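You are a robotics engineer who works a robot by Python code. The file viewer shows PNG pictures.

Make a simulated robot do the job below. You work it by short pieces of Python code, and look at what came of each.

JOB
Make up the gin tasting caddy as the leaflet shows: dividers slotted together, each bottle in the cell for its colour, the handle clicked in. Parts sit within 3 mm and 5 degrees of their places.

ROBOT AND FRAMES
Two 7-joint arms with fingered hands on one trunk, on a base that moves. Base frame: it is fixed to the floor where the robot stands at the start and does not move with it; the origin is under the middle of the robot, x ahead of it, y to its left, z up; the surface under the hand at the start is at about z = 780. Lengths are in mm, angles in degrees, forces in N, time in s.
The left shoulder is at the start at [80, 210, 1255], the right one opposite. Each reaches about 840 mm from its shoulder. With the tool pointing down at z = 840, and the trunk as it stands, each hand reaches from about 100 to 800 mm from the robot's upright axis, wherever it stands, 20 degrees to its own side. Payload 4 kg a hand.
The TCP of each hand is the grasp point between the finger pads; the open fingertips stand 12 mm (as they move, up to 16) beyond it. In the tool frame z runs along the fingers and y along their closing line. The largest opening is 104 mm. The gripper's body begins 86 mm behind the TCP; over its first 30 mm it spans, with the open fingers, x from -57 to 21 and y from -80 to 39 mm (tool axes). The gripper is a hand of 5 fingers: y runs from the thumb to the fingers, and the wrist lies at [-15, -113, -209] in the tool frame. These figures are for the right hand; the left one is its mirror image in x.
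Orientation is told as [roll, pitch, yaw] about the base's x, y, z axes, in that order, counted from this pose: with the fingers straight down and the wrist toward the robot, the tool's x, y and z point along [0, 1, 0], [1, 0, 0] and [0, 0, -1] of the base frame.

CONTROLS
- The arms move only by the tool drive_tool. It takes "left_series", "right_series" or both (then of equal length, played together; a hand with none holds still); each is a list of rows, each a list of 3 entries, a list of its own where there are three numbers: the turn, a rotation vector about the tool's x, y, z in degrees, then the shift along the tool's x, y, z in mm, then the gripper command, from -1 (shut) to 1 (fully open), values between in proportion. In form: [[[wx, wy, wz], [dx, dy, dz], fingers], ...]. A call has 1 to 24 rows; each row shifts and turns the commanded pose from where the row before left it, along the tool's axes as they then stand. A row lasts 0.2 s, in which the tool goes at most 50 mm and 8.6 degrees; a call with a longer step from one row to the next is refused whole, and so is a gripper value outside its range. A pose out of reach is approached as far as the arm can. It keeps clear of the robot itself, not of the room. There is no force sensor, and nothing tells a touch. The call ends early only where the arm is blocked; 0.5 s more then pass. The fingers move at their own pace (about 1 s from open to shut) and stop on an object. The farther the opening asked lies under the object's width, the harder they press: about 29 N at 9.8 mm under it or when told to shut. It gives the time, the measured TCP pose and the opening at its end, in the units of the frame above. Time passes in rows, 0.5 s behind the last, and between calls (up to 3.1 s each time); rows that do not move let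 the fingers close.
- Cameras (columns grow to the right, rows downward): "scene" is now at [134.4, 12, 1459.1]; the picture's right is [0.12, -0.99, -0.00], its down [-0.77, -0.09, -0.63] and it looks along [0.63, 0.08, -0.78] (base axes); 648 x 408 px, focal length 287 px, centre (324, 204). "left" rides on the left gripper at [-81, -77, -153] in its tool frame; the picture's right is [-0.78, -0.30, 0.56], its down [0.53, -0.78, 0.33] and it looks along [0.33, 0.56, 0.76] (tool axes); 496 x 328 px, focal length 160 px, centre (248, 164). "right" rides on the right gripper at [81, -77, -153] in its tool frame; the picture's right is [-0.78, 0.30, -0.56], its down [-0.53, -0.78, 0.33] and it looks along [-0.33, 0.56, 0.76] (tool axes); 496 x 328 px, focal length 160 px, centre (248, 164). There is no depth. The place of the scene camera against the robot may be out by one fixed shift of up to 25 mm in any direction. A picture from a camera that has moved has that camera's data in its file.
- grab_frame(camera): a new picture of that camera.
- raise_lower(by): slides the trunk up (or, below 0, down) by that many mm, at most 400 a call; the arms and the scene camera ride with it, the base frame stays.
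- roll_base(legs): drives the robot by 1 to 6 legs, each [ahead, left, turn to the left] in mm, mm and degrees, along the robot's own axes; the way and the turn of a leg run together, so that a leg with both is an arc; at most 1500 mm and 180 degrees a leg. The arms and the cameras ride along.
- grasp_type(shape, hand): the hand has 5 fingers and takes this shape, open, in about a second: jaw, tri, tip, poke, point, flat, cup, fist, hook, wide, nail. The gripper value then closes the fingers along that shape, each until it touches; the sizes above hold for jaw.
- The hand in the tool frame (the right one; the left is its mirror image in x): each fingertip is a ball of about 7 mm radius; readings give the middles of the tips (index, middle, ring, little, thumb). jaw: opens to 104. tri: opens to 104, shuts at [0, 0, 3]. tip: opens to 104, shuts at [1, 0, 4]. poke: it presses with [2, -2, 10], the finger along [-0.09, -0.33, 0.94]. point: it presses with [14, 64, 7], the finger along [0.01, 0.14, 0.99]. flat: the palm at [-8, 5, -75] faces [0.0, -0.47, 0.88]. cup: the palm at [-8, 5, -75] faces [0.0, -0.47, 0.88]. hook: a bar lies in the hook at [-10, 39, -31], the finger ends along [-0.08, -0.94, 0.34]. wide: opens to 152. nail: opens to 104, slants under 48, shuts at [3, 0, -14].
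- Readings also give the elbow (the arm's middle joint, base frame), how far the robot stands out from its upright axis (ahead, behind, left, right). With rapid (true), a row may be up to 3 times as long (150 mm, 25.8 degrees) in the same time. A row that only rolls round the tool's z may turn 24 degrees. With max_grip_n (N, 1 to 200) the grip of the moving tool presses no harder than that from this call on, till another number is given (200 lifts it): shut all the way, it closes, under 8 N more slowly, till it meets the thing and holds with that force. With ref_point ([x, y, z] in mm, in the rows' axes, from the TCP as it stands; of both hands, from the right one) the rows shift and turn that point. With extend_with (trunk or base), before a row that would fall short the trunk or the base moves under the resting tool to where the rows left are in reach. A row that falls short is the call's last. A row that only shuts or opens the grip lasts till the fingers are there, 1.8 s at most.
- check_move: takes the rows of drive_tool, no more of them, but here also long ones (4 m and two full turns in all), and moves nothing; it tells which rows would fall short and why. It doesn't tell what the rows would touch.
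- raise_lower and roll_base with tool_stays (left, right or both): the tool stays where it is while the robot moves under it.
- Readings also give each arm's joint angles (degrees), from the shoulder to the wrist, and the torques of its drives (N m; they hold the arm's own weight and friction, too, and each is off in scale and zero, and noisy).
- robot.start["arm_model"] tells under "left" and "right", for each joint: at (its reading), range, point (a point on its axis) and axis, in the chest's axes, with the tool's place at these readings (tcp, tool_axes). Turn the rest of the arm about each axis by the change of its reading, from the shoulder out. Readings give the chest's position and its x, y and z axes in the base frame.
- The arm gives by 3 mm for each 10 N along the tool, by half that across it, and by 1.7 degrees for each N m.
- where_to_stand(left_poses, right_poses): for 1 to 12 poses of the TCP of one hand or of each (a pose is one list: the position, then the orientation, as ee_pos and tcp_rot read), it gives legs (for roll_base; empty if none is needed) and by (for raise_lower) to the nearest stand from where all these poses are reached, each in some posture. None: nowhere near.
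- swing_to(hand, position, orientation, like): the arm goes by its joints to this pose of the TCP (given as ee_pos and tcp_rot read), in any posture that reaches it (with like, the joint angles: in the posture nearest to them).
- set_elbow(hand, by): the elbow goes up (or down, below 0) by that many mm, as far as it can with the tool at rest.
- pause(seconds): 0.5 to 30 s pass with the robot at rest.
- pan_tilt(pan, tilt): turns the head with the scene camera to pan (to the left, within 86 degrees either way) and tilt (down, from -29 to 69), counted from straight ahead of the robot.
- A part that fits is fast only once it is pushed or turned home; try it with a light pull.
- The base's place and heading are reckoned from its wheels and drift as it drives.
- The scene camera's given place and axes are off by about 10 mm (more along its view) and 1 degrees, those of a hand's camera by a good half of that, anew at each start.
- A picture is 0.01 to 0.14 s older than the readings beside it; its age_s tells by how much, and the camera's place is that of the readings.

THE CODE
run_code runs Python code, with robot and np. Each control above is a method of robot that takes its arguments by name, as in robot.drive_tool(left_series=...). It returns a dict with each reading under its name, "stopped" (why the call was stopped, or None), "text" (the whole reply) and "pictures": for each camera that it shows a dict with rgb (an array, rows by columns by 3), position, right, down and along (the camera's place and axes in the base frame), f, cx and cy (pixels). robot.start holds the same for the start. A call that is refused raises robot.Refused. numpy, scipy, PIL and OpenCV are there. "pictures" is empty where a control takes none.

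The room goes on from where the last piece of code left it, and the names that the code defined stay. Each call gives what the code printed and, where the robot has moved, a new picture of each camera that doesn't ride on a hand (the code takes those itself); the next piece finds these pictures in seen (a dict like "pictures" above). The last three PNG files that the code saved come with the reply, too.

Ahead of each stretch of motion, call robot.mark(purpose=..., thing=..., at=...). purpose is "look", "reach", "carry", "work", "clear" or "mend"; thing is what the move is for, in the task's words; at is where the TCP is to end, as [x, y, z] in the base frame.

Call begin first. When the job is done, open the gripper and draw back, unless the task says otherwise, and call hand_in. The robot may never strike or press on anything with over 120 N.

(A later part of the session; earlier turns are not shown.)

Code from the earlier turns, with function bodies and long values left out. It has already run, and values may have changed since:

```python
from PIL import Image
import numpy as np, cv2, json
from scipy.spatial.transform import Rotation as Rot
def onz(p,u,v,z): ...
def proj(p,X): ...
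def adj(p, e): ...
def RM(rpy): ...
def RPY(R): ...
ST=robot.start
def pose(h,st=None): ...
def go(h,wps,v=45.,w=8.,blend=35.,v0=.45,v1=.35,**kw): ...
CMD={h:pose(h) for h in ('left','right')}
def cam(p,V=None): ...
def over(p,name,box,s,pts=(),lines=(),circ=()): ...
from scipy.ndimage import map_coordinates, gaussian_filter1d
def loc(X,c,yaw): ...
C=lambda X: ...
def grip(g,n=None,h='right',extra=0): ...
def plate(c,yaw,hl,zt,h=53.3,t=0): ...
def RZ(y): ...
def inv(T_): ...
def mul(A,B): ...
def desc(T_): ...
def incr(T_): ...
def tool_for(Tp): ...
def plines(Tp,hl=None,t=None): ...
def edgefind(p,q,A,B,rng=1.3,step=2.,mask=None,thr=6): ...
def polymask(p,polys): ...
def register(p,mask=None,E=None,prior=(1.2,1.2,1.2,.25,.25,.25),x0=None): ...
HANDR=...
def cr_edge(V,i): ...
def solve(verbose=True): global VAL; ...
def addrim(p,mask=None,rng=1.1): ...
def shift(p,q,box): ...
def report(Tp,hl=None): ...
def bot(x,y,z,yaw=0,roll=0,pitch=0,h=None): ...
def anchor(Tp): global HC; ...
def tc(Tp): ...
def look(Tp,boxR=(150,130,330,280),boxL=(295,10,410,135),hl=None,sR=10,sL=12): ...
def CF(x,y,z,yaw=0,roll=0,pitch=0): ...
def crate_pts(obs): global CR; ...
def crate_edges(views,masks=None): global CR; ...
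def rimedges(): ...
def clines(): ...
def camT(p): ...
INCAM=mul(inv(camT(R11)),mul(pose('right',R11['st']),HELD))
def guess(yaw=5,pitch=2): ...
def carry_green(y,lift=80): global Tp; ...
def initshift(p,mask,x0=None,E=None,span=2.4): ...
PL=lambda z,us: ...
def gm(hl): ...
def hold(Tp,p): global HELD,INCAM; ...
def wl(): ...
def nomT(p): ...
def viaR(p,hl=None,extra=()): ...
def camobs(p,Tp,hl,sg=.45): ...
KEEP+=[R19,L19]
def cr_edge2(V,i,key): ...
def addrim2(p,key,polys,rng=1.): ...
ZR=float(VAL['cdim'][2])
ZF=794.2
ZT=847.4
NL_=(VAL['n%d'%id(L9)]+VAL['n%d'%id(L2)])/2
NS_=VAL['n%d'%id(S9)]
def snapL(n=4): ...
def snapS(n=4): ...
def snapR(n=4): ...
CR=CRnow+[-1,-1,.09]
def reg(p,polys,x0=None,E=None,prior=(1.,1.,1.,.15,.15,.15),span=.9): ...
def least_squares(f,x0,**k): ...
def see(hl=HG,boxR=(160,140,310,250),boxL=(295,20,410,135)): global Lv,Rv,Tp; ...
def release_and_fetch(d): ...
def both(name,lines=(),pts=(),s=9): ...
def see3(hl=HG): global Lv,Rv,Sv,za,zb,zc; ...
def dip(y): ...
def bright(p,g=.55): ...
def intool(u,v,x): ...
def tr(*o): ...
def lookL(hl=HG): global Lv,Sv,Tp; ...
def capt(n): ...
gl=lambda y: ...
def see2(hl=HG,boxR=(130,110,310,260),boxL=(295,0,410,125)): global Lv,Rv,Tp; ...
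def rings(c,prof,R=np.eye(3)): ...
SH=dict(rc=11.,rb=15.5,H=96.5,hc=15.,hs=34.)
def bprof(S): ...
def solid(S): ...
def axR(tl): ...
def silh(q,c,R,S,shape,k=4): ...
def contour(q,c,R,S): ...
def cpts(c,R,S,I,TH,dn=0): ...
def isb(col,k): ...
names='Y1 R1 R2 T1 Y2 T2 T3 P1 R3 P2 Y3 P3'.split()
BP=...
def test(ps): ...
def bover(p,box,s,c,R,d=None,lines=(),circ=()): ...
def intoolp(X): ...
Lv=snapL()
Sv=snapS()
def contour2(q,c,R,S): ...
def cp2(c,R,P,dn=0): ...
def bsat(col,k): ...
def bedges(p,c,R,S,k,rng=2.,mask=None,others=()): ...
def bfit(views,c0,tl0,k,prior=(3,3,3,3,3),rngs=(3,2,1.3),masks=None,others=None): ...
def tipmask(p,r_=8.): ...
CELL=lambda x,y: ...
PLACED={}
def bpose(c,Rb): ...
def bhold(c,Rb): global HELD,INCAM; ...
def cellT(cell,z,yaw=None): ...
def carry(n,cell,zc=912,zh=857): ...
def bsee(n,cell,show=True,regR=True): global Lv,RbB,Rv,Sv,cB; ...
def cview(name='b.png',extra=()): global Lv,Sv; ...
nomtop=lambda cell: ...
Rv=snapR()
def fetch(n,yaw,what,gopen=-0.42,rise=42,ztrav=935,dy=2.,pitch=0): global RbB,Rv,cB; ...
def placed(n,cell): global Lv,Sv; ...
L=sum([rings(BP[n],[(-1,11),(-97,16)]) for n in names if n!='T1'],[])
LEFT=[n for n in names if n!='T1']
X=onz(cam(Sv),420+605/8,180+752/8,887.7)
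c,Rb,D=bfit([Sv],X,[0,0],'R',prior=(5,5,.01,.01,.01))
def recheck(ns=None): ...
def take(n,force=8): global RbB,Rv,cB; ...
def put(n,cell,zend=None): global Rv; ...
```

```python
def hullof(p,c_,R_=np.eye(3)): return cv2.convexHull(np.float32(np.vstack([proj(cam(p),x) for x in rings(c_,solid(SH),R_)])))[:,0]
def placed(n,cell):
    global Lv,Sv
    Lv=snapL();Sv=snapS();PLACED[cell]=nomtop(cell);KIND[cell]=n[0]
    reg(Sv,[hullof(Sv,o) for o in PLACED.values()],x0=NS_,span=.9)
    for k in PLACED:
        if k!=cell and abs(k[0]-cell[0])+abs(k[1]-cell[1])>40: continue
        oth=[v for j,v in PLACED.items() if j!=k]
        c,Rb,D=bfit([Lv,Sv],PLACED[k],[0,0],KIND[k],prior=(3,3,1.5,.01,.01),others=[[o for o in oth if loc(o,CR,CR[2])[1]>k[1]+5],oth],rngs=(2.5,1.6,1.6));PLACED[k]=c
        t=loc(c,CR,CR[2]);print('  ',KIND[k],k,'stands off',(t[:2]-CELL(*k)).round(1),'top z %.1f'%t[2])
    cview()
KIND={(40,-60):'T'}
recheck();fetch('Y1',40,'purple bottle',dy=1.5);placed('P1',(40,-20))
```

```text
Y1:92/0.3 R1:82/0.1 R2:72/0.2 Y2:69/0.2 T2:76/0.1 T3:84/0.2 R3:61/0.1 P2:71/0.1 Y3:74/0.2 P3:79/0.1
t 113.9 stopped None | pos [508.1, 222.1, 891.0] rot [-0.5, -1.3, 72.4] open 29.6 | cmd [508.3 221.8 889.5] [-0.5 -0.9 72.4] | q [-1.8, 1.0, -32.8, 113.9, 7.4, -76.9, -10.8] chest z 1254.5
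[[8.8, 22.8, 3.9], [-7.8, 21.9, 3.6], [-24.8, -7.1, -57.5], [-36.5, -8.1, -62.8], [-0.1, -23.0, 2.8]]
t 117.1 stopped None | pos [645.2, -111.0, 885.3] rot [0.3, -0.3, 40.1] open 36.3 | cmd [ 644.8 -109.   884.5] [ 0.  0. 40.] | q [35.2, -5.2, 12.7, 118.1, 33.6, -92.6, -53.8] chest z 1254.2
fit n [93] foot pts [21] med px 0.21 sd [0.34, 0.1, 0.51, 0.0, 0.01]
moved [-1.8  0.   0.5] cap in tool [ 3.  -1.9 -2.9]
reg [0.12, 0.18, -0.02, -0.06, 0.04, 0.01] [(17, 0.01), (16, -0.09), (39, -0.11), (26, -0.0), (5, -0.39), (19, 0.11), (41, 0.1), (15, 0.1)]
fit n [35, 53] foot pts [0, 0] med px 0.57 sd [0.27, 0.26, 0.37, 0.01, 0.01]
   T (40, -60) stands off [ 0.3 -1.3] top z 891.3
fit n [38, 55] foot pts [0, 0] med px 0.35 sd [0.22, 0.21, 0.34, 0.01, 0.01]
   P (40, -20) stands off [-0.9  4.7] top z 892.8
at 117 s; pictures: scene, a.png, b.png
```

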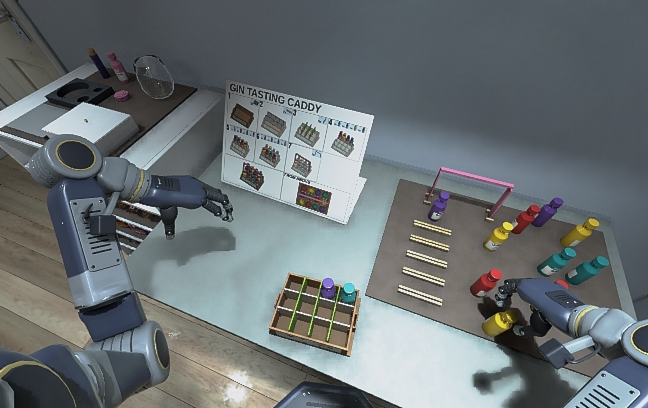

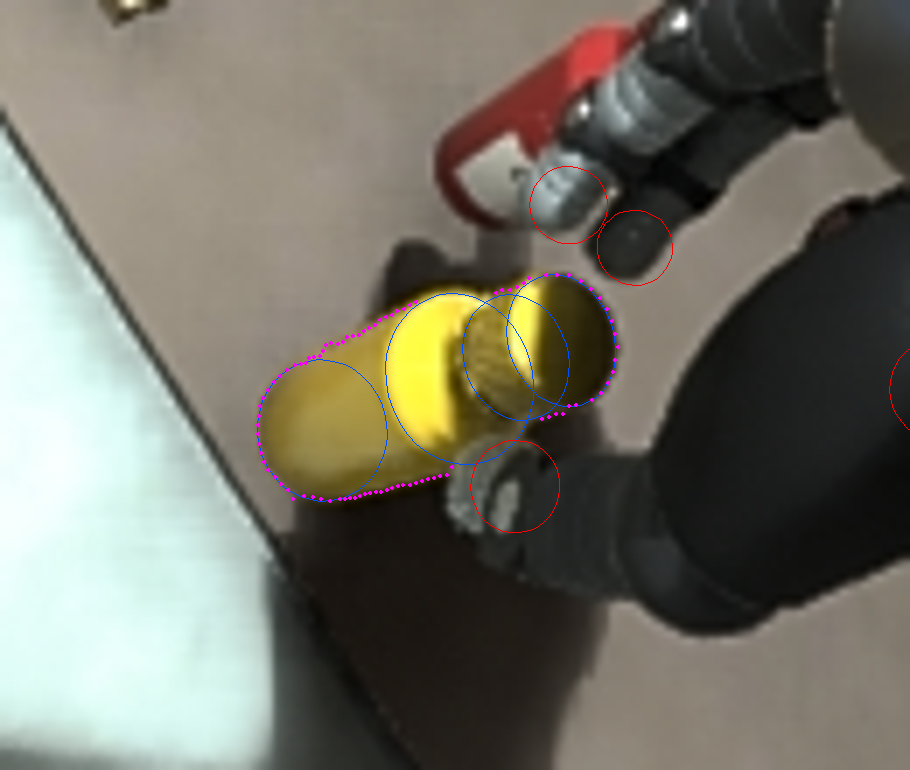

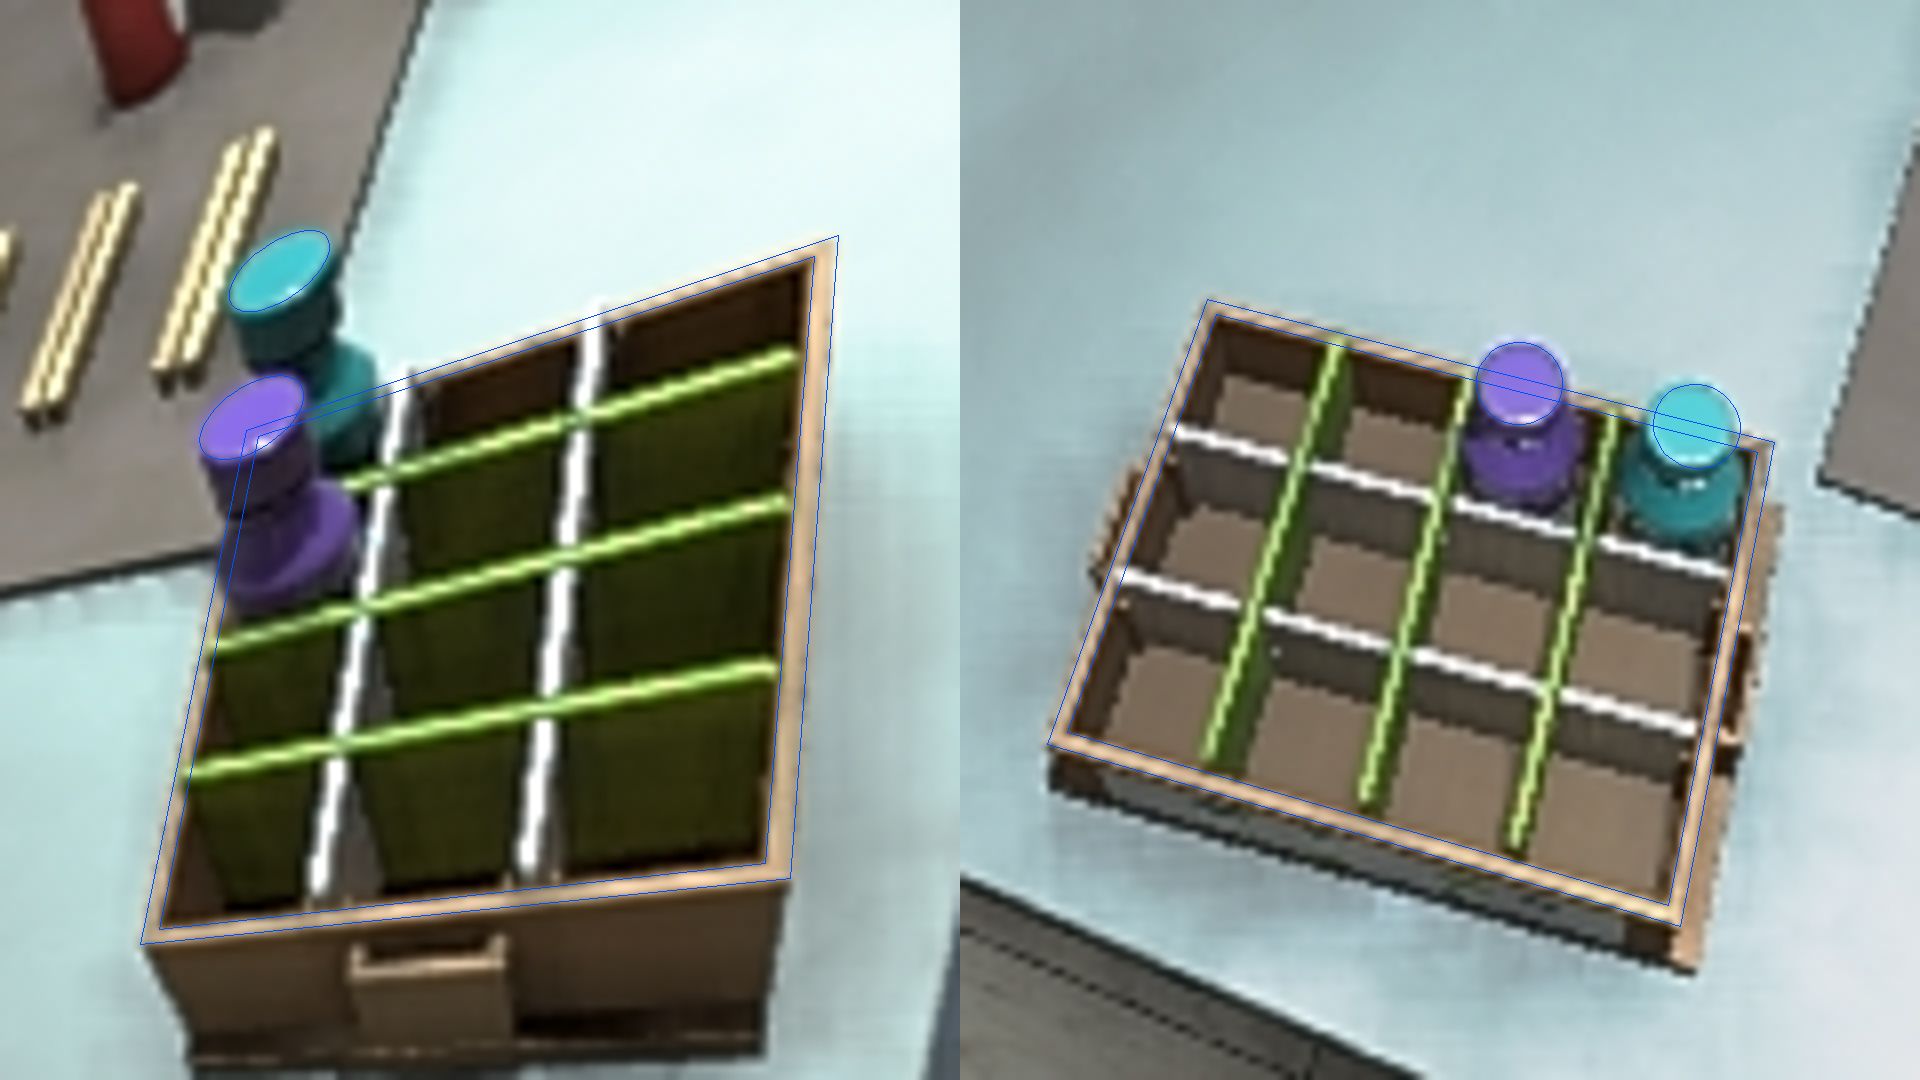

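```python
print(VAL['E0'],VAL['E1'],VAL['E2'])
Lv=snapL(6);Sv=snapS(6);reg(Sv,[hullof(Sv,o) for o in PLACED.values()],x0=NS_,span=.9)
for k in PLACED:
    oth=[v for j,v in PLACED.items() if j!=k]
    c,Rb,D=bfit([Lv,Sv],PLACED[k],[0,0],KIND[k],prior=(3,3,1.5,3,3),others=[[o for o in oth if loc(o,CR,CR[2])[1]>k[1]+5],oth],rngs=(2.5,1.6,1.6))
    print(k,loc(c,CR,CR[2]),loc(c-99*Rb[:,2],CR,CR[2]))
L=sum([rings(o,[(-1.2,11),(-15,11),(-34,16)]) for o in PLACED.values()],[])
dl=[np.array([CF(x,y,ZT)[0] for x in(-57.6,57.6)]) for y in(-40,0,40)]+[np.array([CF(x,y,ZT)[0] for y in(-77.7,77.7)]) for x in(-20,20)]
over(Sv,'a.png',(305,268,368,318),28,lines=L+dl+clines());over(Lv,'b.png',(300,22,350,90),24,lines=L+dl+clines())
```

```text
[ 1.5  3.4  2.3 -1.6  0.5  0.7] [ 4.  -2.6 -1.4 -0.1  0.2 -0.2] [-2.8  5.4 -1.4 -0.1  0.2 -0.7]
reg [0.12, 0.17, -0.04, -0.06, 0.04, 0.01] [(17, 0.1), (16, -0.09), (39, -0.1), (26, -0.0), (5, -0.2), (19, 0.11), (41, 0.1), (16, 0.1)]
fit n [35, 61] foot pts [0, 0] med px 0.30 sd [0.3, 0.29, 0.37, 0.57, 0.37]
(40, -60) [ 40.5 -60.1 892. ] [ 40.6 -64.3 793. ]
fit n [35, 58] foot pts [0, 0] med px 0.27 sd [0.32, 0.3, 0.34, 0.62, 0.41]
(40, -20) [ 39.7 -15.9 892.6] [ 37.9 -13.7 793.6]
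at 117 s; pictures: a.png, b.png
```

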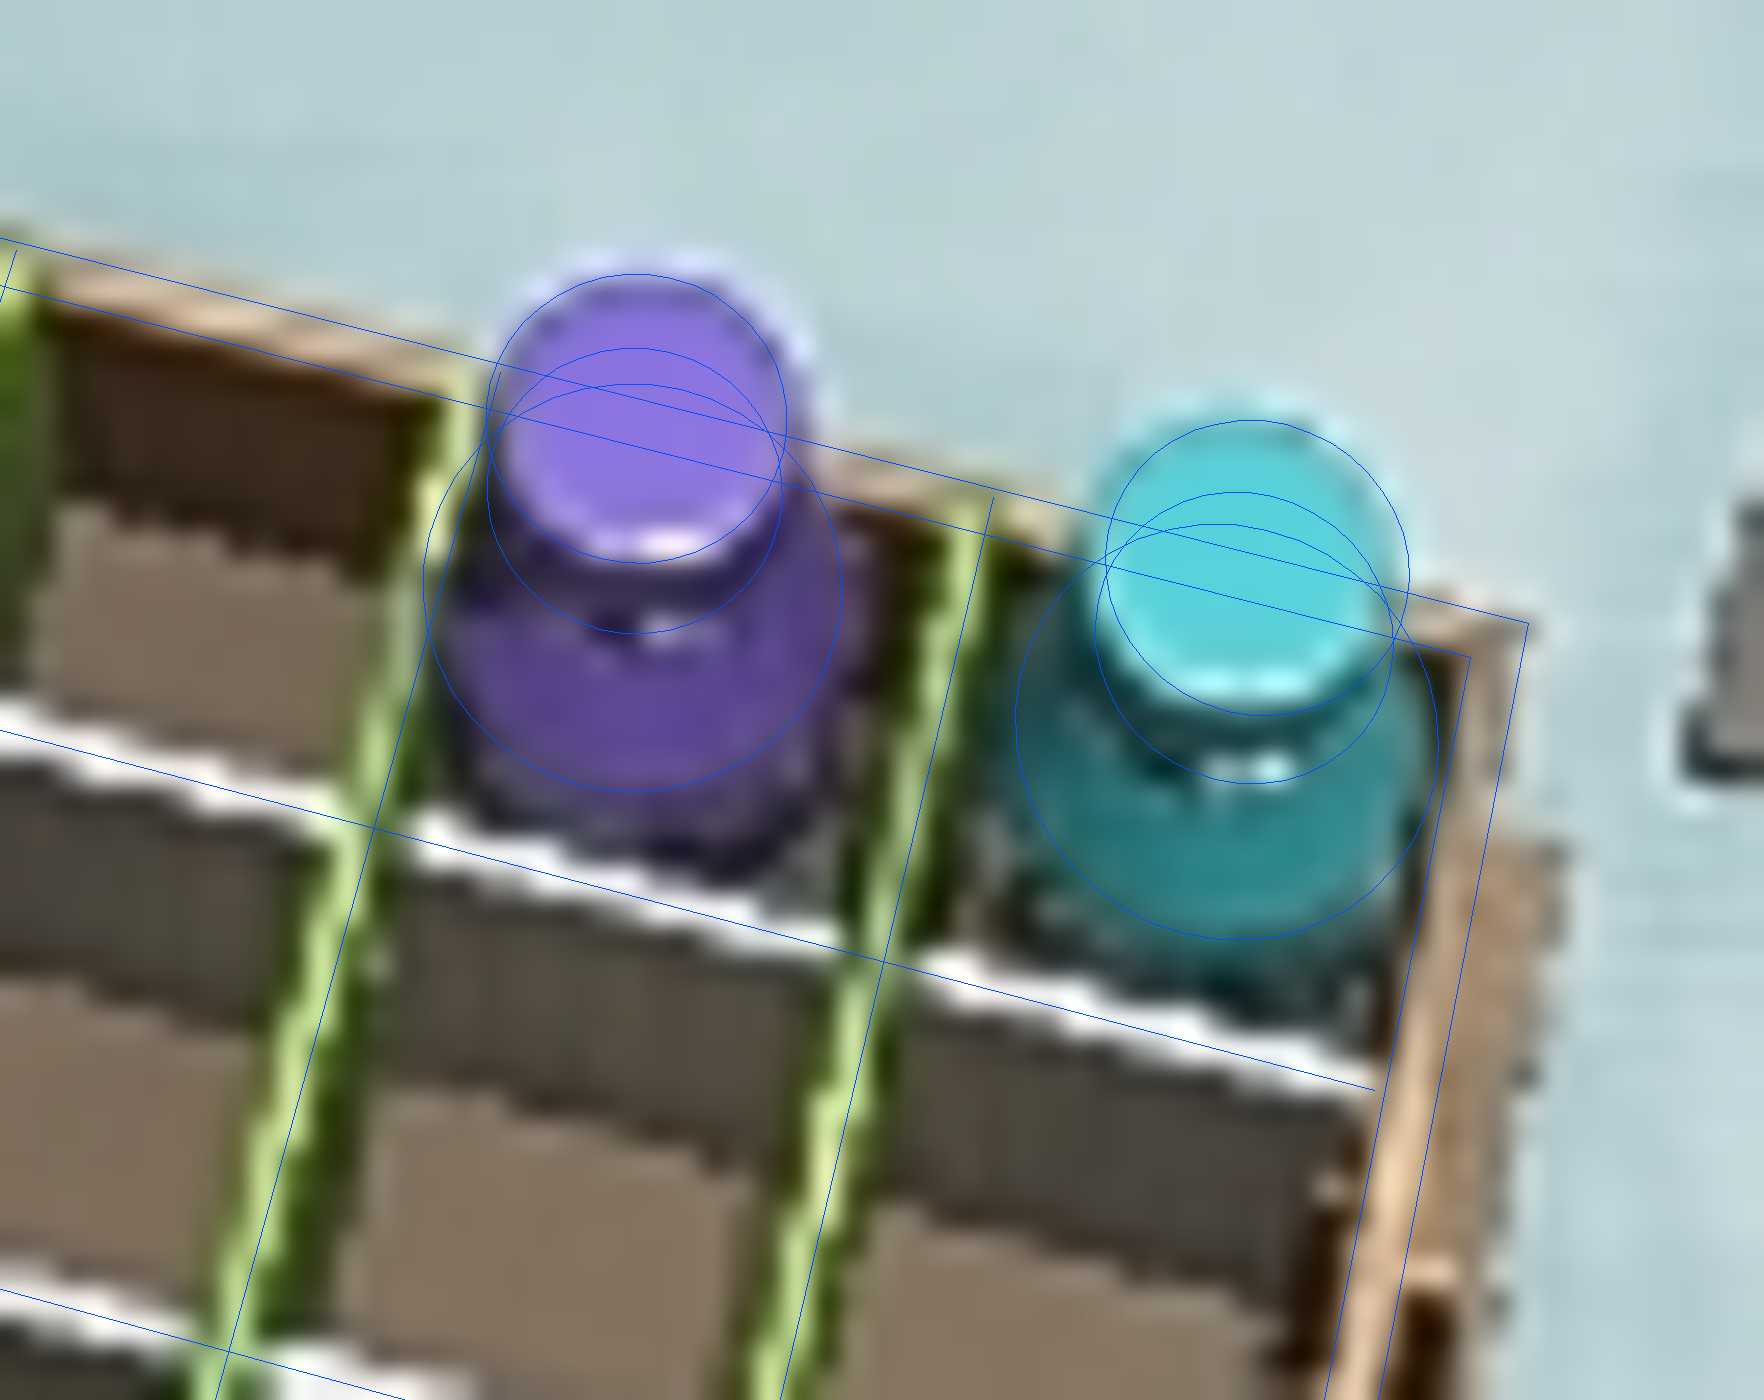

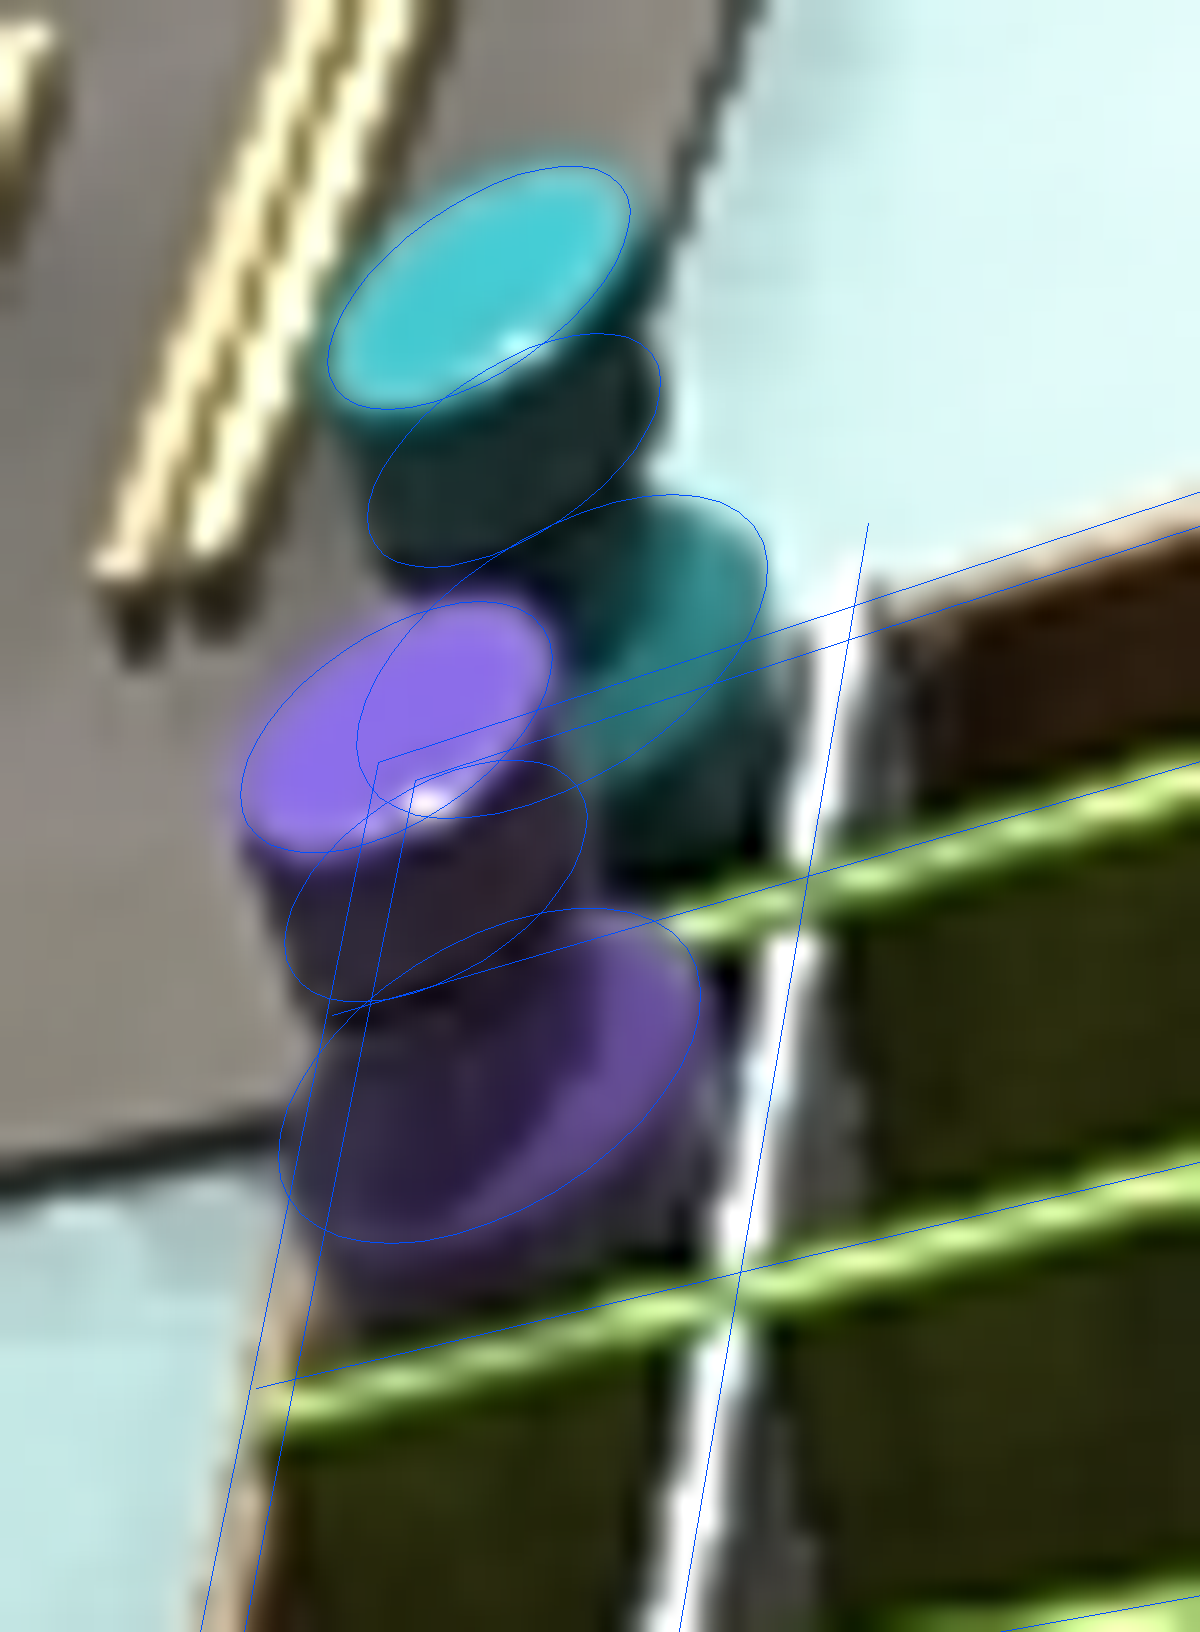

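```python
Rs=[p for p in KEEP if p['cam']==2][-12:]
Cn=np.array([[-0.78,0.30,-0.56],[-0.53,-0.78,0.33],[-0.33,0.56,0.76]]).T
for i,p in enumerate(Rs):
    q=adj(p,VAL['E2']);T=(np.array(q['position']),np.stack([q['right'],q['down'],q['along']],1))
    M=mul(inv(pose('right',p['st'])),T)
    print(i,p['st']['clock'],p['st']['right_ee_pos'],'cam in tool',M[0].round(2).tolist(),np.degrees(Rot.from_matrix(M[1]).as_rotvec()).round(2).tolist(),VAL['n%d'%id(p)].round(2).tolist())
```

```text
0 81.1 [513.7, 200.8, 884.9] cam in tool [81.08, -81.99, -150.73] [-39.03, 38.1, 143.13] [-0.04, 1.87, -0.34, 0.13, 0.08, 0.08]
1 82.2 [514.5, 200.7, 872.0] cam in tool [81.34, -80.28, -152.19] [-38.78, 38.08, 143.08] [-0.51, 2.52, -0.29, -0.0, 0.1, 0.13]
2 89.3 [754.5, -263.5, 879.8] cam in tool [80.64, -83.23, -151.42] [-39.01, 38.19, 143.17] [0.0, 0.0, 0.0, 0.0, 0.0, 0.0]
3 90.8 [754.5, -263.6, 880.3] cam in tool [80.69, -83.36, -151.17] [-39.08, 38.32, 143.16] [0.0, 0.0, 0.0, 0.0, 0.0, 0.0]
4 94.9 [521.9, 183.3, 951.1] cam in tool [82.23, -80.99, -150.87] [-39.23, 37.8, 142.96] [-0.09, 0.3, -0.43, -0.03, -0.03, 0.01]
5 94.9 [521.9, 183.3, 951.1] cam in tool [82.23, -80.99, -150.87] [-39.23, 37.8, 142.96] [-0.09, 0.31, -0.46, -0.02, -0.03, -0.01]
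6 96.8 [522.9, 184.3, 886.8] cam in tool [81.68, -84.34, -151.05] [-39.11, 37.96, 142.8] [0.0, 0.0, 0.0, 0.0, 0.0, 0.0]
7 103.3 [878.0, -327.1, 884.9] cam in tool [82.6, -84.63, -150.56] [-38.85, 38.07, 143.01] [0.0, 0.0, 0.0, 0.0, 0.0, 0.0]
8 104.6 [877.7, -326.8, 884.7] cam in tool [82.84, -84.53, -150.52] [-38.9, 38.01, 142.98] [0.0, 0.0, 0.0, 0.0, 0.0, 0.0]
9 110.3 [512.9, 220.5, 953.3] cam in tool [82.99, -82.37, -151.95] [-39.1, 37.93, 143.03] [0.14, 0.92, 1.07, -0.08, 0.02, -0.01]
10 112.4 [508.3, 222.4, 891.0] cam in tool [82.37, -82.73, -150.73] [-39.09, 38.11, 143.05] [0.0, 0.0, 0.0, 0.0, 0.0, 0.0]
11 117.1 [645.2, -111.0, 885.3] cam in tool [83.04, -83.35, -149.79] [-39.04, 38.06, 143.04] [0.0, 0.0, 0.0, 0.0, 0.0, 0.0]
at 117 s; pictures: none, as the robot has not moved
```

```python
Ms=[]
for p in [p for p in KEEP if p['cam']==2 and p['stand']==1 and 'st' in p][-40:]:
    q=adj(p,VAL['E2']);Ms.append(mul(inv(pose('right',p['st'])),(np.array(q['position']),np.stack([q['right'],q['down'],q['along']],1))))
CAMIN=(np.mean([m[0] for m in Ms],0),Rot.from_matrix([m[1] for m in Ms]).mean().as_matrix());print(len(Ms),CAMIN[0],np.std([m[0] for m in Ms],0))
def toolof(p): return mul(camT(p),inv(CAMIN))
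cm={0:([515.1,202.6,883.2],[-.4,-3,111.7]),1:([515.1,202.7,870.6],[-.4,-2.9,111.6]),5:([522.7,184.7,950.5],[0,1.6,72.4]),6:([523,183.5,886],[-1,.6,72.4]),9:([512.3,221.8,952.7],[0,-.1,72.4]),10:([508.3,221.8,889.5],[-.5,-.9,72.4])}
for i in(6,10):
    p=Rs[i];reg(p,[HANDR]+[hullof(p,o) for o in list(PLACED.values())[:1 if i==6 else 2]],span=1.8)
for i,(cp,cr) in cm.items():
    T=toolof(Rs[i]);Tc=(np.array(cp),RM(cr));foot=np.array([0,-2.5,95.])
    print(i,'tcp true-cmd (crate)',(RZ(-CR[2])@(T[0]-Tc[0])).round(1),'foot',(RZ(-CR[2])@(T[0]+T[1]@foot-Tc[0]-Tc[1]@foot)).round(1),RPY(T[1]))
p=Rs[10];dl=[np.array([CF(x,y,ZT)[0] for x in(-57.6,57.6)]) for y in(-40,0,40)]+[np.array([CF(x,y,ZT)[0] for y in(-77.7,77.7)]) for x in(-20,20)]
im=over(p,None,(150,130,290,270),12,lines=dl+clines()+sum([rings(nomtop(k),[(-1.2,11),(-34,16)]) for k in PLACED],[]));a=np.array(im)/255.;Image.fromarray(np.uint8(255*a**.6)).save('a.png')
```

```text
38 [  81.7  -82.5 -150.4] [0.7 1.2 0.9]
reg [0.03, -0.11, 0.35, -0.1, 0.04, 0.13] [(22, 0.06), (31, 0.1), (65, -0.01), (40, 0.13), (28, -0.09), (42, -0.0), (67, -0.01), (39, -0.26)]
reg [0.08, 1.4, 0.37, -0.11, 0.09, -0.07] [(12, 0.12), (32, 0.1), (71, -0.1), (39, 0.1), (20, 0.02), (44, 0.0), (77, 0.09), (41, -0.3)]
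0 tcp true-cmd (crate) [-0.3 -2.   1.8] foot [-0.7 -1.3  1.8] [ -0.2  -3.4 111.6]
1 tcp true-cmd (crate) [-0.3 -1.7  2.1] foot [-0.6 -1.1  2.1] [ -0.2  -3.3 111.5]
5 tcp true-cmd (crate) [-0.9 -0.6  1.3] foot [-0.8 -0.4  1.3] [ 0.   1.5 72.4]
6 tcp true-cmd (crate) [-0.5 -0.9  1.3] foot [-0.1 -0.5  1.3] [-1.   0.3 72.4]
9 tcp true-cmd (crate) [ 0.  -1.8  1. ] foot [ 0.  -2.1  1. ] [-0.1  0.  72.4]
10 tcp true-cmd (crate) [ 0.2 -0.9  1.3] foot [ 0.5 -0.5  1.3] [-0.6 -1.2 72.3]
at 117 s; pictures: a.png
```

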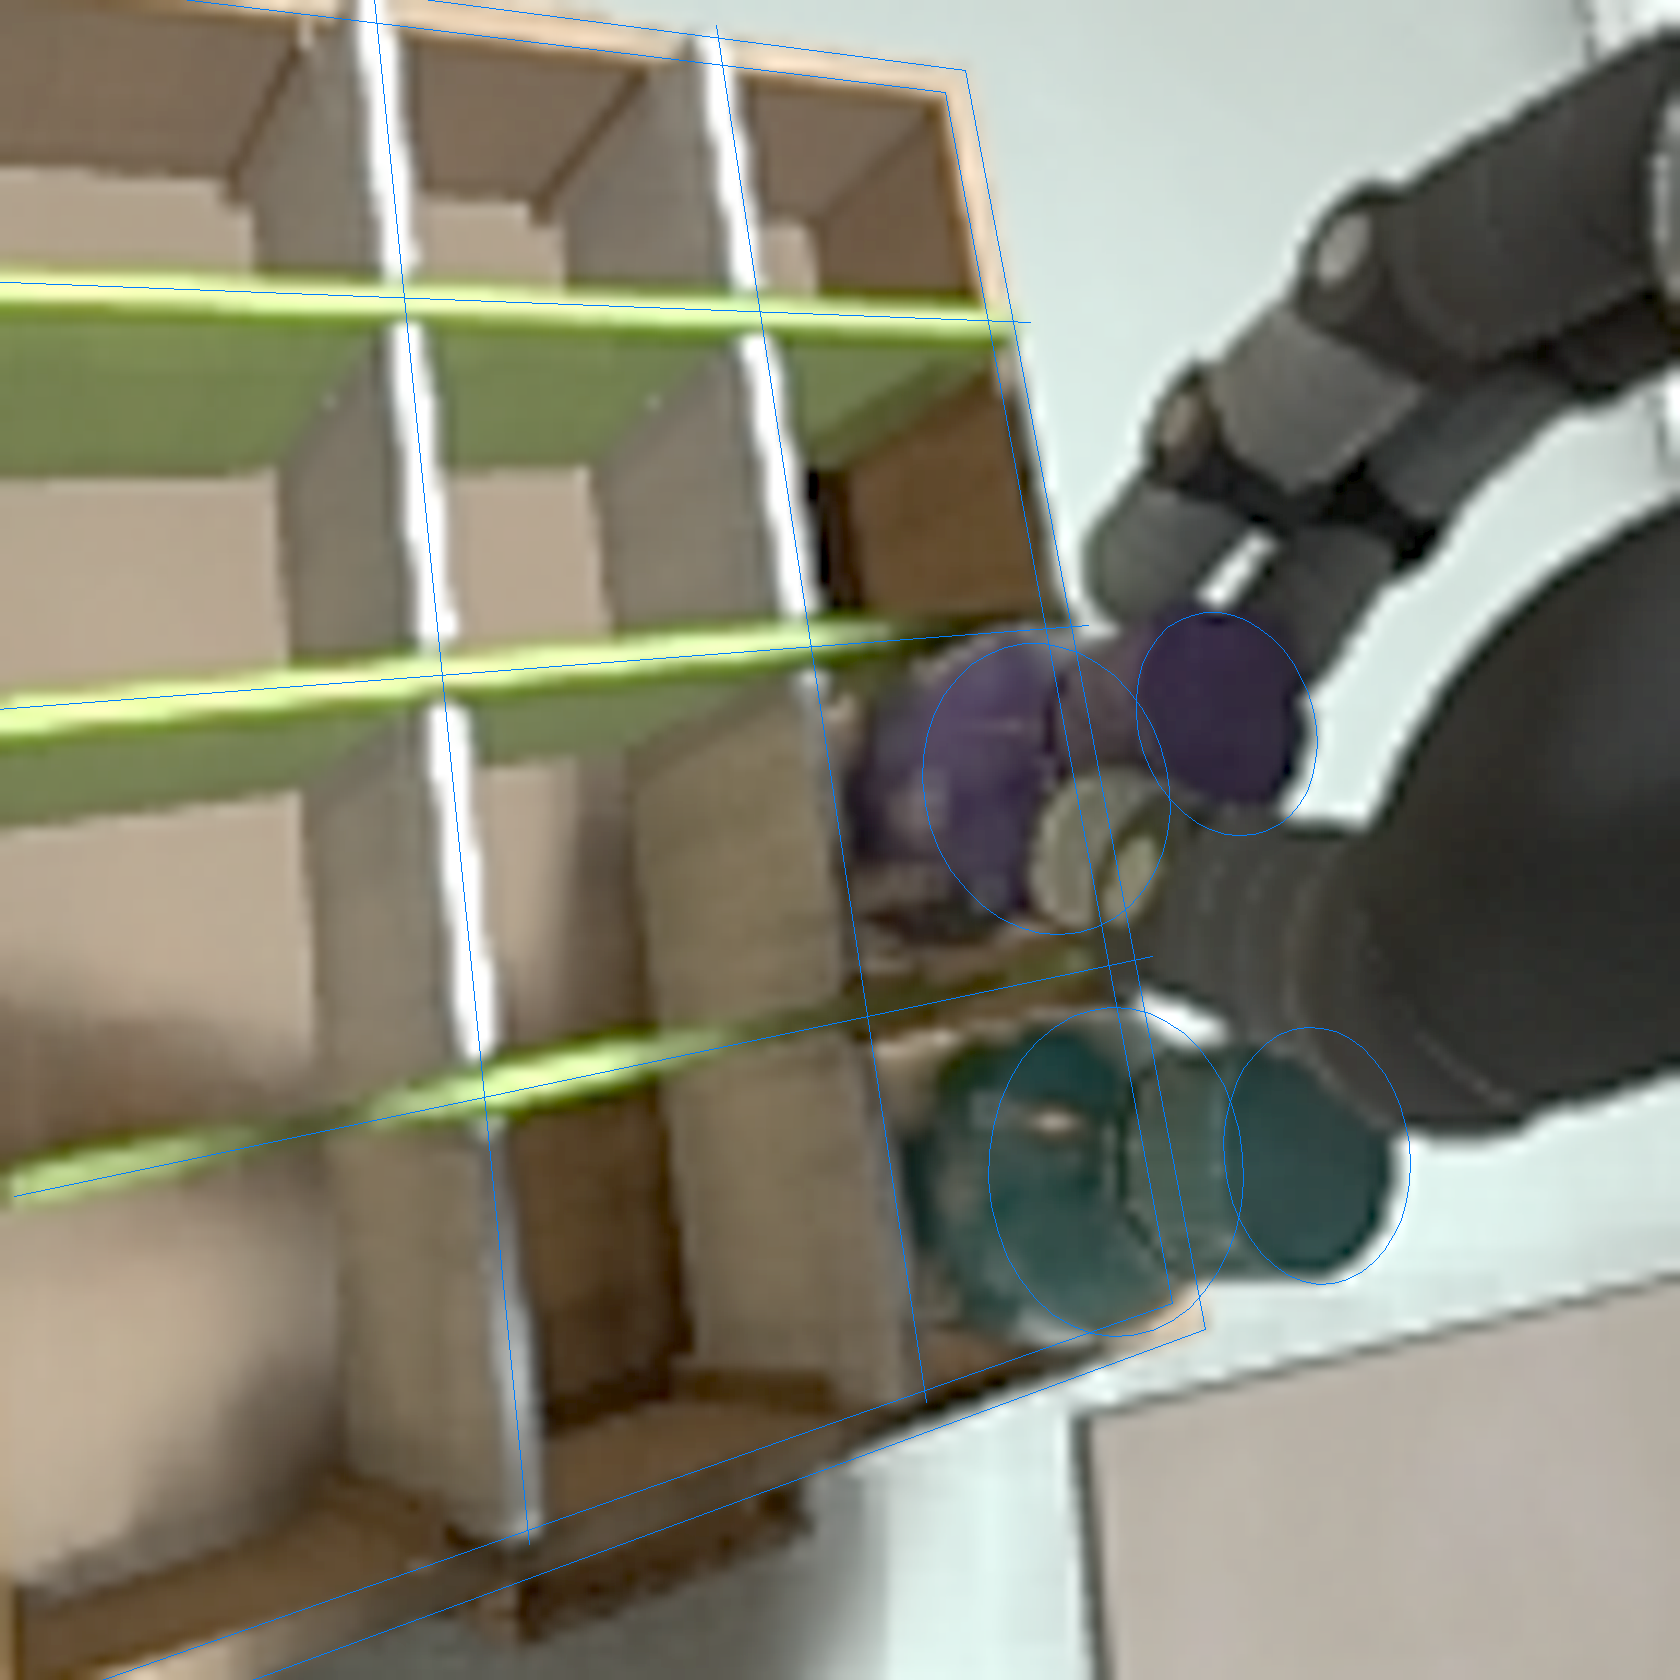

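```python
def samp(p,X):
    u=proj(cam(p),X);return np.stack([map_coordinates(p['rgb'][...,c].astype(float),[u[:,1]-.5,u[:,0]-.5],order=3) for c in range(3)],1)
def band(p,axis,pos,z,span,score,w=4.5):
    s=np.arange(-w,w+.01,.25);v=[]
    for t in s:
        X=np.array([CF(*((a,pos+t) if axis=='y' else (pos+t,a)),z)[0] for a in span]);v.append(score(samp(p,X)).mean())
    v=np.array(v);k=np.clip(v-(v.max()+max(v[:4].min(),v[-4:].min()))/2,0,None);return round(float((s*k).sum()/max(k.sum(),1e-9)),1)
woodS=lambda c:c[:,0]-c[:,2]+.2*c[:,0];greenS=lambda c:c[:,1]+c[:,0]-c[:,2];whiteS=lambda c:c.sum(1)
def grid(p,xs=None):
    xs=np.r_[-52:-26:2,-14:14:2] if xs is None else xs;ys=np.r_[6:34:2,46:72:2]
    print('ends',[band(p,'y',y,ZR,xs,woodS) for y in(80.65,-80.65)],'greens',[band(p,'y',y,ZT,xs,greenS) for y in(40,0,-40)],'sides',[band(p,'x',x,ZR,ys,woodS) for x in(60.65,-60.65)],'whites',[band(p,'x',x,ZT,ys,whiteS) for x in(20,-20)])
Ss=[p for p in KEEP if p['cam']==0][-8:];Ls=[p for p in KEEP if p['cam']==1][-8:]
for p in Ss: print('S',p['st']['clock'],end=' ');grid(p)
for p in Ls: print('L',p['st']['clock'],end=' ');grid(p)
for i in(5,6,9,10): print('R',Rs[i]['st']['clock'],end=' ');grid(Rs[i])
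```

```text
S 103.3 ends [0.2, 0.1] greens [0.5, 0.7, 1.0] sides [-0.5, 0.1] whites [-0.5, -0.1]
S 103.3 ends [0.2, 0.1] greens [0.5, 0.7, 1.0] sides [-0.5, 0.1] whites [-0.5, -0.0]
S 110.3 ends [0.3, 0.3] greens [0.5, 0.5, 0.9] sides [-1.3, 0.1] whites [-0.6, -0.1]
S 112.4 ends [0.4, 0.6] greens [0.6, 0.7, -4.4] sides [-1.1, 0.1] whites [-0.6, -0.1]
S 112.4 ends [0.3, 0.6] greens [0.6, 0.7, -4.4] sides [-1.1, 0.1] whites [-0.6, -0.1]
S 117.1 ends [-0.1, -0.3] greens [0.1, 0.2, 0.6] sides [-0.5, 0.1] whites [0.2, -0.1]
S 117.1 ends [0.3, 0.0] greens [0.5, 0.6, 1.0] sides [-0.6, 0.1] whites [0.2, -0.1]
S 117.1 ends [-0.1, -0.3] greens [0.1, 0.2, 0.6] sides [-0.5, 0.1] whites [0.3, -0.1]
L 96.8 ends [-0.3, 0.3] greens [0.5, 0.7, 1.1] sides [-0.1, 0.4] whites [-0.6, 0.1]
L 103.3 ends [1.0, 1.1] greens [1.8, 1.9, 2.3] sides [-0.6, 0.2] whites [-0.5, -0.0]
L 103.3 ends [1.0, 1.2] greens [1.8, 1.9, 2.3] sides [-0.6, 0.2] whites [-0.5, -0.0]
L 110.3 ends [-0.4, -0.7] greens [0.4, 0.6, 1.2] sides [-0.2, 0.4] whites [-0.3, 0.1]
L 112.4 ends [-0.4, 4.4] greens [0.4, 0.6, 1.4] sides [-0.3, 0.3] whites [-0.4, 0.1]
L 117.1 ends [0.2, 0.4] greens [1.0, 1.0, 1.6] sides [-0.5, 0.4] whites [0.3, 0.0]
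L 117.1 ends [0.2, 0.4] greens [1.0, 1.0, 1.6] sides [-0.5, 0.4] whites [0.3, 0.0]
L 117.1 ends [0.2, 0.5] greens [1.0, 1.0, 1.6] sides [-0.5, 0.4] whites [0.3, 0.0]
R 94.9 ends [-0.3, -0.2] greens [-0.2, 0.1, 0.6] sides [-0.6, 0.1] whites [-0.8, -0.0]
R 96.8 ends [-0.6, -0.1] greens [-0.4, 0.1, 0.5] sides [-0.6, -0.0] whites [-1.0, -0.2]
R 110.3 ends [-0.1, 0.3] greens [0.0, 0.3, 0.5] sides [-1.2, 0.0] whites [-0.5, 0.1]
R 112.4 ends [-0.3, 0.9] greens [-0.3, 0.1, 0.6] sides [-1.2, 0.0] whites [-0.8, -0.1]
at 117 s; pictures: none, as the robot has not moved
```

```python
def incam(X): T=toolof(Rv);return (T[1].T@(X-T[0])).round(1)
intoolp=incam
def bhold(c,Rb,off=(0,-.7,1.3)):
    global INCAM,HC
    T_=bpose(c,Rb);INCAM=mul(inv(camT(Rv)),T_);T=toolof(Rv)
    HC=mul(inv((T[0]-RZ(CR[2])@off,T[1])),T_)      # against the true hand pose, less its usual lag over the crate
def bsee(n,cell,show=True):
    global Rv,Lv,Sv,cB,RbB
    Rv=snapR();Lv=snapL();Sv=snapS(2);oth=list(PLACED.values())
    Tb=mul(camT(Rv),INCAM);c=Tb[0]+Tb[1][:,2]*SH['H']
    reg(Rv,[HANDR,hullof(Rv,c,Tb[1])]+[hullof(Rv,o) for o in oth],span=1.8)
    reg(Lv,[hullof(Lv,c,Tb[1])]+[hullof(Lv,o) for o in oth],x0=NL_,span=.9)
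    Tb=mul(camT(Rv),INCAM);c=Tb[0]+Tb[1][:,2]*SH['H'];f0=loc(Tb[0],CR,CR[2])
    T=toolof(Rv);print('true-cmd',(RZ(-CR[2])@(T[0]-CMD['right'][0])).round(1),'foot as gripped',(f0[:2]-CELL(*cell)).round(1),'z %.1f'%f0[2])
    same=[v for k,v in PLACED.items() if KIND[k]==n[0]]
    cB,RbB,D=bfit([Rv,Lv],c,np.degrees(Tb[1][:2,2]),n[0],prior=(1.5,1.5,1.,3,3),masks=[tipmask(Rv),None],others=[same,same])
    f=loc(cB-RbB[:,2]*SH['H'],CR,CR[2]);t=loc(cB,CR,CR[2])
    print('foot off',(f[:2]-CELL(*cell)).round(1),'z %.1f'%f[2],'top off',(t[:2]-CELL(*cell)).round(1),'| cap in tool',intoolp(cB),ST['right_fingertips'])
    if show:
        u=proj(cam(Lv),[cB-RbB[:,2]*50])[0].astype(int)
        A=bover(Rv,(185,160,275,240),11,cB,RbB,D[0],lines=clines());B=bover(Lv,(u[0]-30,u[1]-40,u[0]+30,u[1]+40),11,cB,RbB,D[1],lines=clines())
        a=np.hstack([np.array(A),np.array(B)])/255.;Image.fromarray(np.uint8(255*a**.7)).save('a.png')
def put(n,cell,zend=ZF-2.5,aim=(-.3,-.3)):
    global Rv
    bhold(cB,RbB);T_=lambda z:tc(cellT((cell[0]+aim[0],cell[1]+aim[1]),z))
    go('right',[T_(853)+(None,5),T_(845)+(None,7),T_(ZF+7)+(None,18),T_(zend)+(None,8)],blend=2,w=3)
    cview(extra=[nomtop(cell)]);Rv=snapR();reg(Rv,[HANDR,hullof(Rv,nomtop(cell))]+[hullof(Rv,o) for o in PLACED.values()],span=1.8)
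    Tb=mul(camT(Rv),INCAM);f=loc(Tb[0],CR,CR[2]);print('set down at',(f[:2]-CELL(*cell)).round(1),'z %.1f'%f[2],ST['right_fingertips'])
    bover(Rv,(170,150,290,260),7,Tb[0]+Tb[1][:,2]*99,Tb[1],lines=clines()).save('a.png')
print(intoolp(cB))
take('Y1');carry('Y1',(40,20));bsee('Y1',(40,20))
```

```text
[ 1.7 -1.  -3.5]
t 118.4 stopped None | pos [645.1, -110.9, 885.5] rot [0.2, -0.3, 40.1] open 15.7 | cmd [ 644.8 -109.   884.5] [ 0.  0. 40.] | q [35.2, -5.3, 12.7, 118.2, 33.6, -92.6, -53.8] chest z 1254.2
[[8.8, 15.7, 4.5], [-8.9, 15.0, 4.4], [-24.7, -6.9, -57.6], [-36.3, -7.5, -62.7], [0.0, -16.1, 2.4]]
fit n [86] foot pts [21] med px 0.27 sd [0.49, 0.24, 0.25, 0.33, 0.2]
cap in tool [ 1.2  2.  -3.4] lean [1.5 0.9] foot moved [-0.2 -0.   0.1]
t 122.5 stopped None | pos [499.0, 255.1, 953.4] rot [0.2, -2.4, 72.5] open 15.9 | cmd [498.6 256.3 951.3] [-0.  -2.1 72.5] | q [8.2, 20.1, -54.8, 115.2, 13.6, -86.5, 8.7] chest z 1255.2
reg [-0.43, 0.61, -0.1, -0.16, 0.01, 0.14] [(2, -0.13), (29, 0.01), (64, -0.01), (36, -0.08), (12, 0.06), (37, 0.01), (68, 0.1), (38, 0.02)]
reg [-0.0, 0.44, -0.07, 0.01, 0.02, 0.02] [(12, -0.5), (38, 0.11), (36, 0.22), (13, -0.04), (27, 0.2), (38, -0.14), (40, -0.17)]
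true-cmd [ 0.3 -1.4  1.7] foot as gripped [-0.3 -0.4] z 857.5
fit n [84, 60] foot pts [19, 9] med px 0.25 sd [0.23, 0.2, 0.21, 0.21, 0.19]
foot off [ 1.8 -0.5] z 857.5 top off [ 0.3 -0.7] | cap in tool [ 0.8  2.2 -3.4] [[7.7, 15.2, 4.6], [-8.9, 15.0, 4.4], [-25.5, -5.0, -65.5], [-37.5, -4.7, -70.6], [-1.9, -15.6, 3.3]]
at 122 s; pictures: scene, a.png
```

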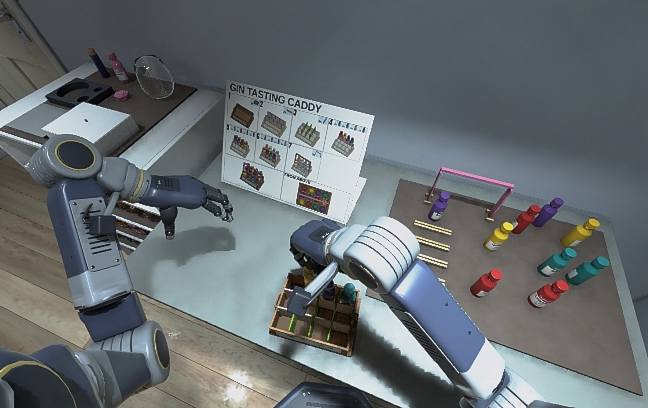

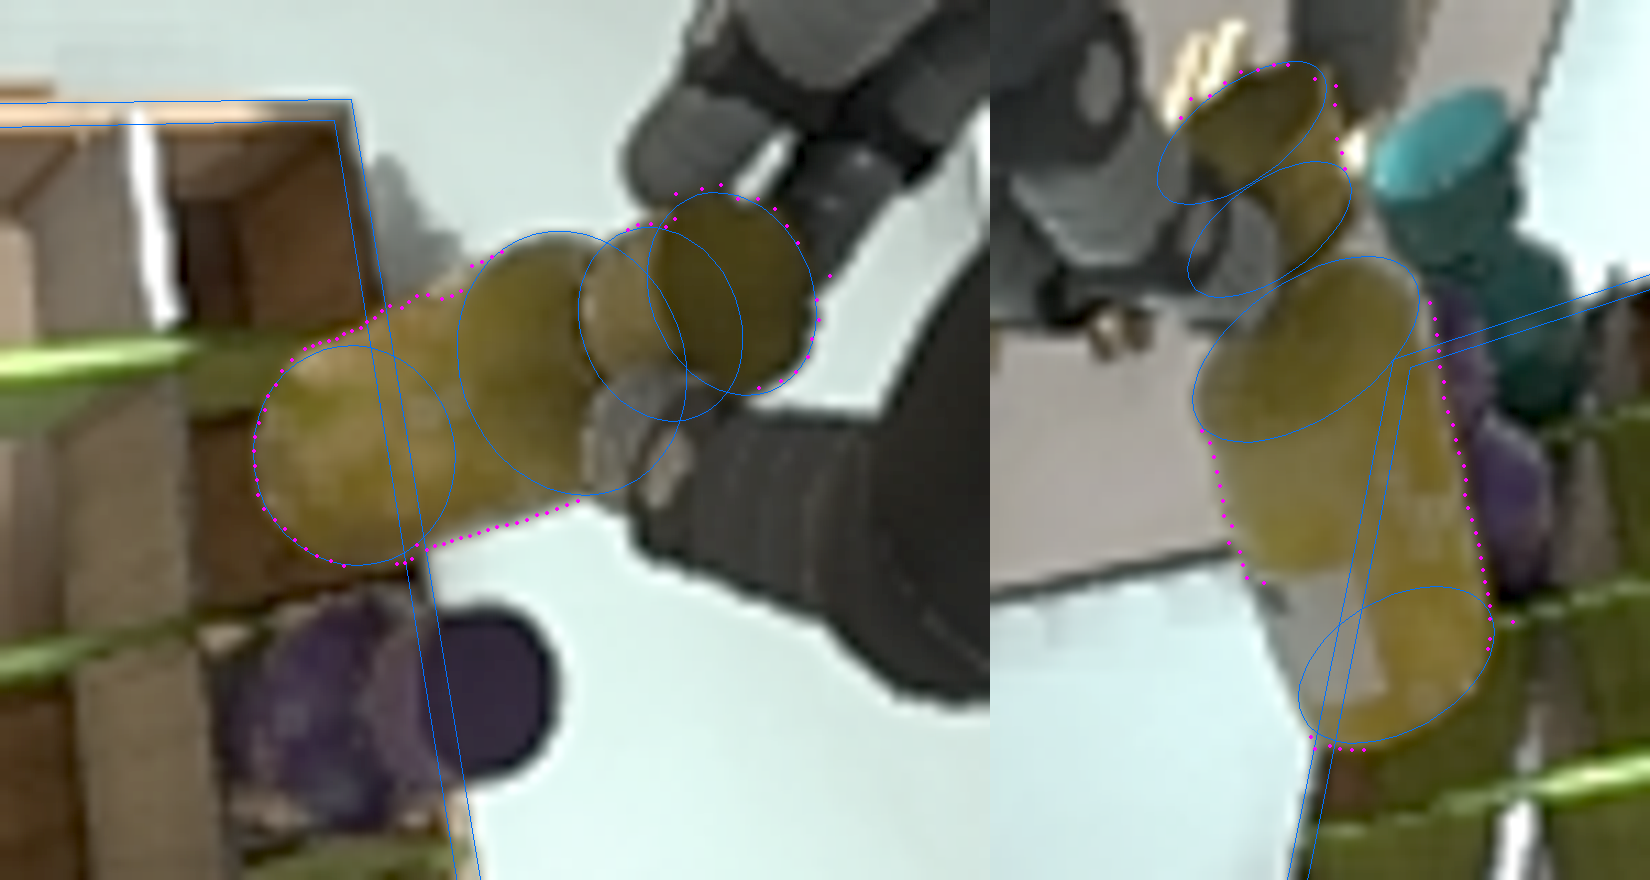

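```python
def standing(p,ks=None):
    for k in ks or PLACED:
        oth=[v for j,v in PLACED.items() if j!=k and KIND[j]==KIND[k]]
        c,Rb,D=bfit([p],np.r_[PLACED[k][:2],892.],[0,0],KIND[k],prior=(3,3,.3,.01,.01),others=[oth],rngs=(2.5,1.6,1.6));t=loc(c,CR,CR[2]);print('  ',KIND[k],k,'off',(t[:2]-CELL(*k)).round(1))
standing(Rv,[(40,-20)])
put('Y1',(40,20));standing(Rv)
```

```text
fit n [36] foot pts [0] med px 0.16 sd [0.31, 0.16, 0.15, 0.01, 0.01]
   P (40, -20) off [-1.1  3.8]
t 124.2 stopped None | pos [499.5, 256.3, 888.1] rot [0.5, -1.9, 72.5] open 15.9 | cmd [498.2 255.9 885.9] [ 0.8 -1.6 72.3] | q [13.1, 8.8, -56.3, 108.7, 8.6, -74.4, -0.1] chest z 1255.3
reg [0.31, 0.09, -0.34, -0.09, 0.01, 0.11] [(6, 0.01), (34, 0.01), (83, -0.02), (42, -0.01), (15, 0.01), (47, -0.09), (81, 0.08), (46, -0.0)]
set down at [ 1.8 -0.8] z 792.7 [[7.7, 15.2, 4.6], [-8.9, 15.0, 4.4], [-25.5, -5.0, -65.5], [-37.5, -4.7, -70.6], [-1.9, -15.6, 3.3]]
fit n [31] foot pts [0] med px 0.24 sd [0.33, 0.12, 0.16, 0.01, 0.01]
   T (40, -60) off [-0.6  0.3]
fit n [22] foot pts [0] med px 0.17 sd [0.49, 0.2, 0.15, 0.0, 0.01]
   P (40, -20) off [-1.6  4. ]
at 124 s; pictures: scene, b.png, a.png
```

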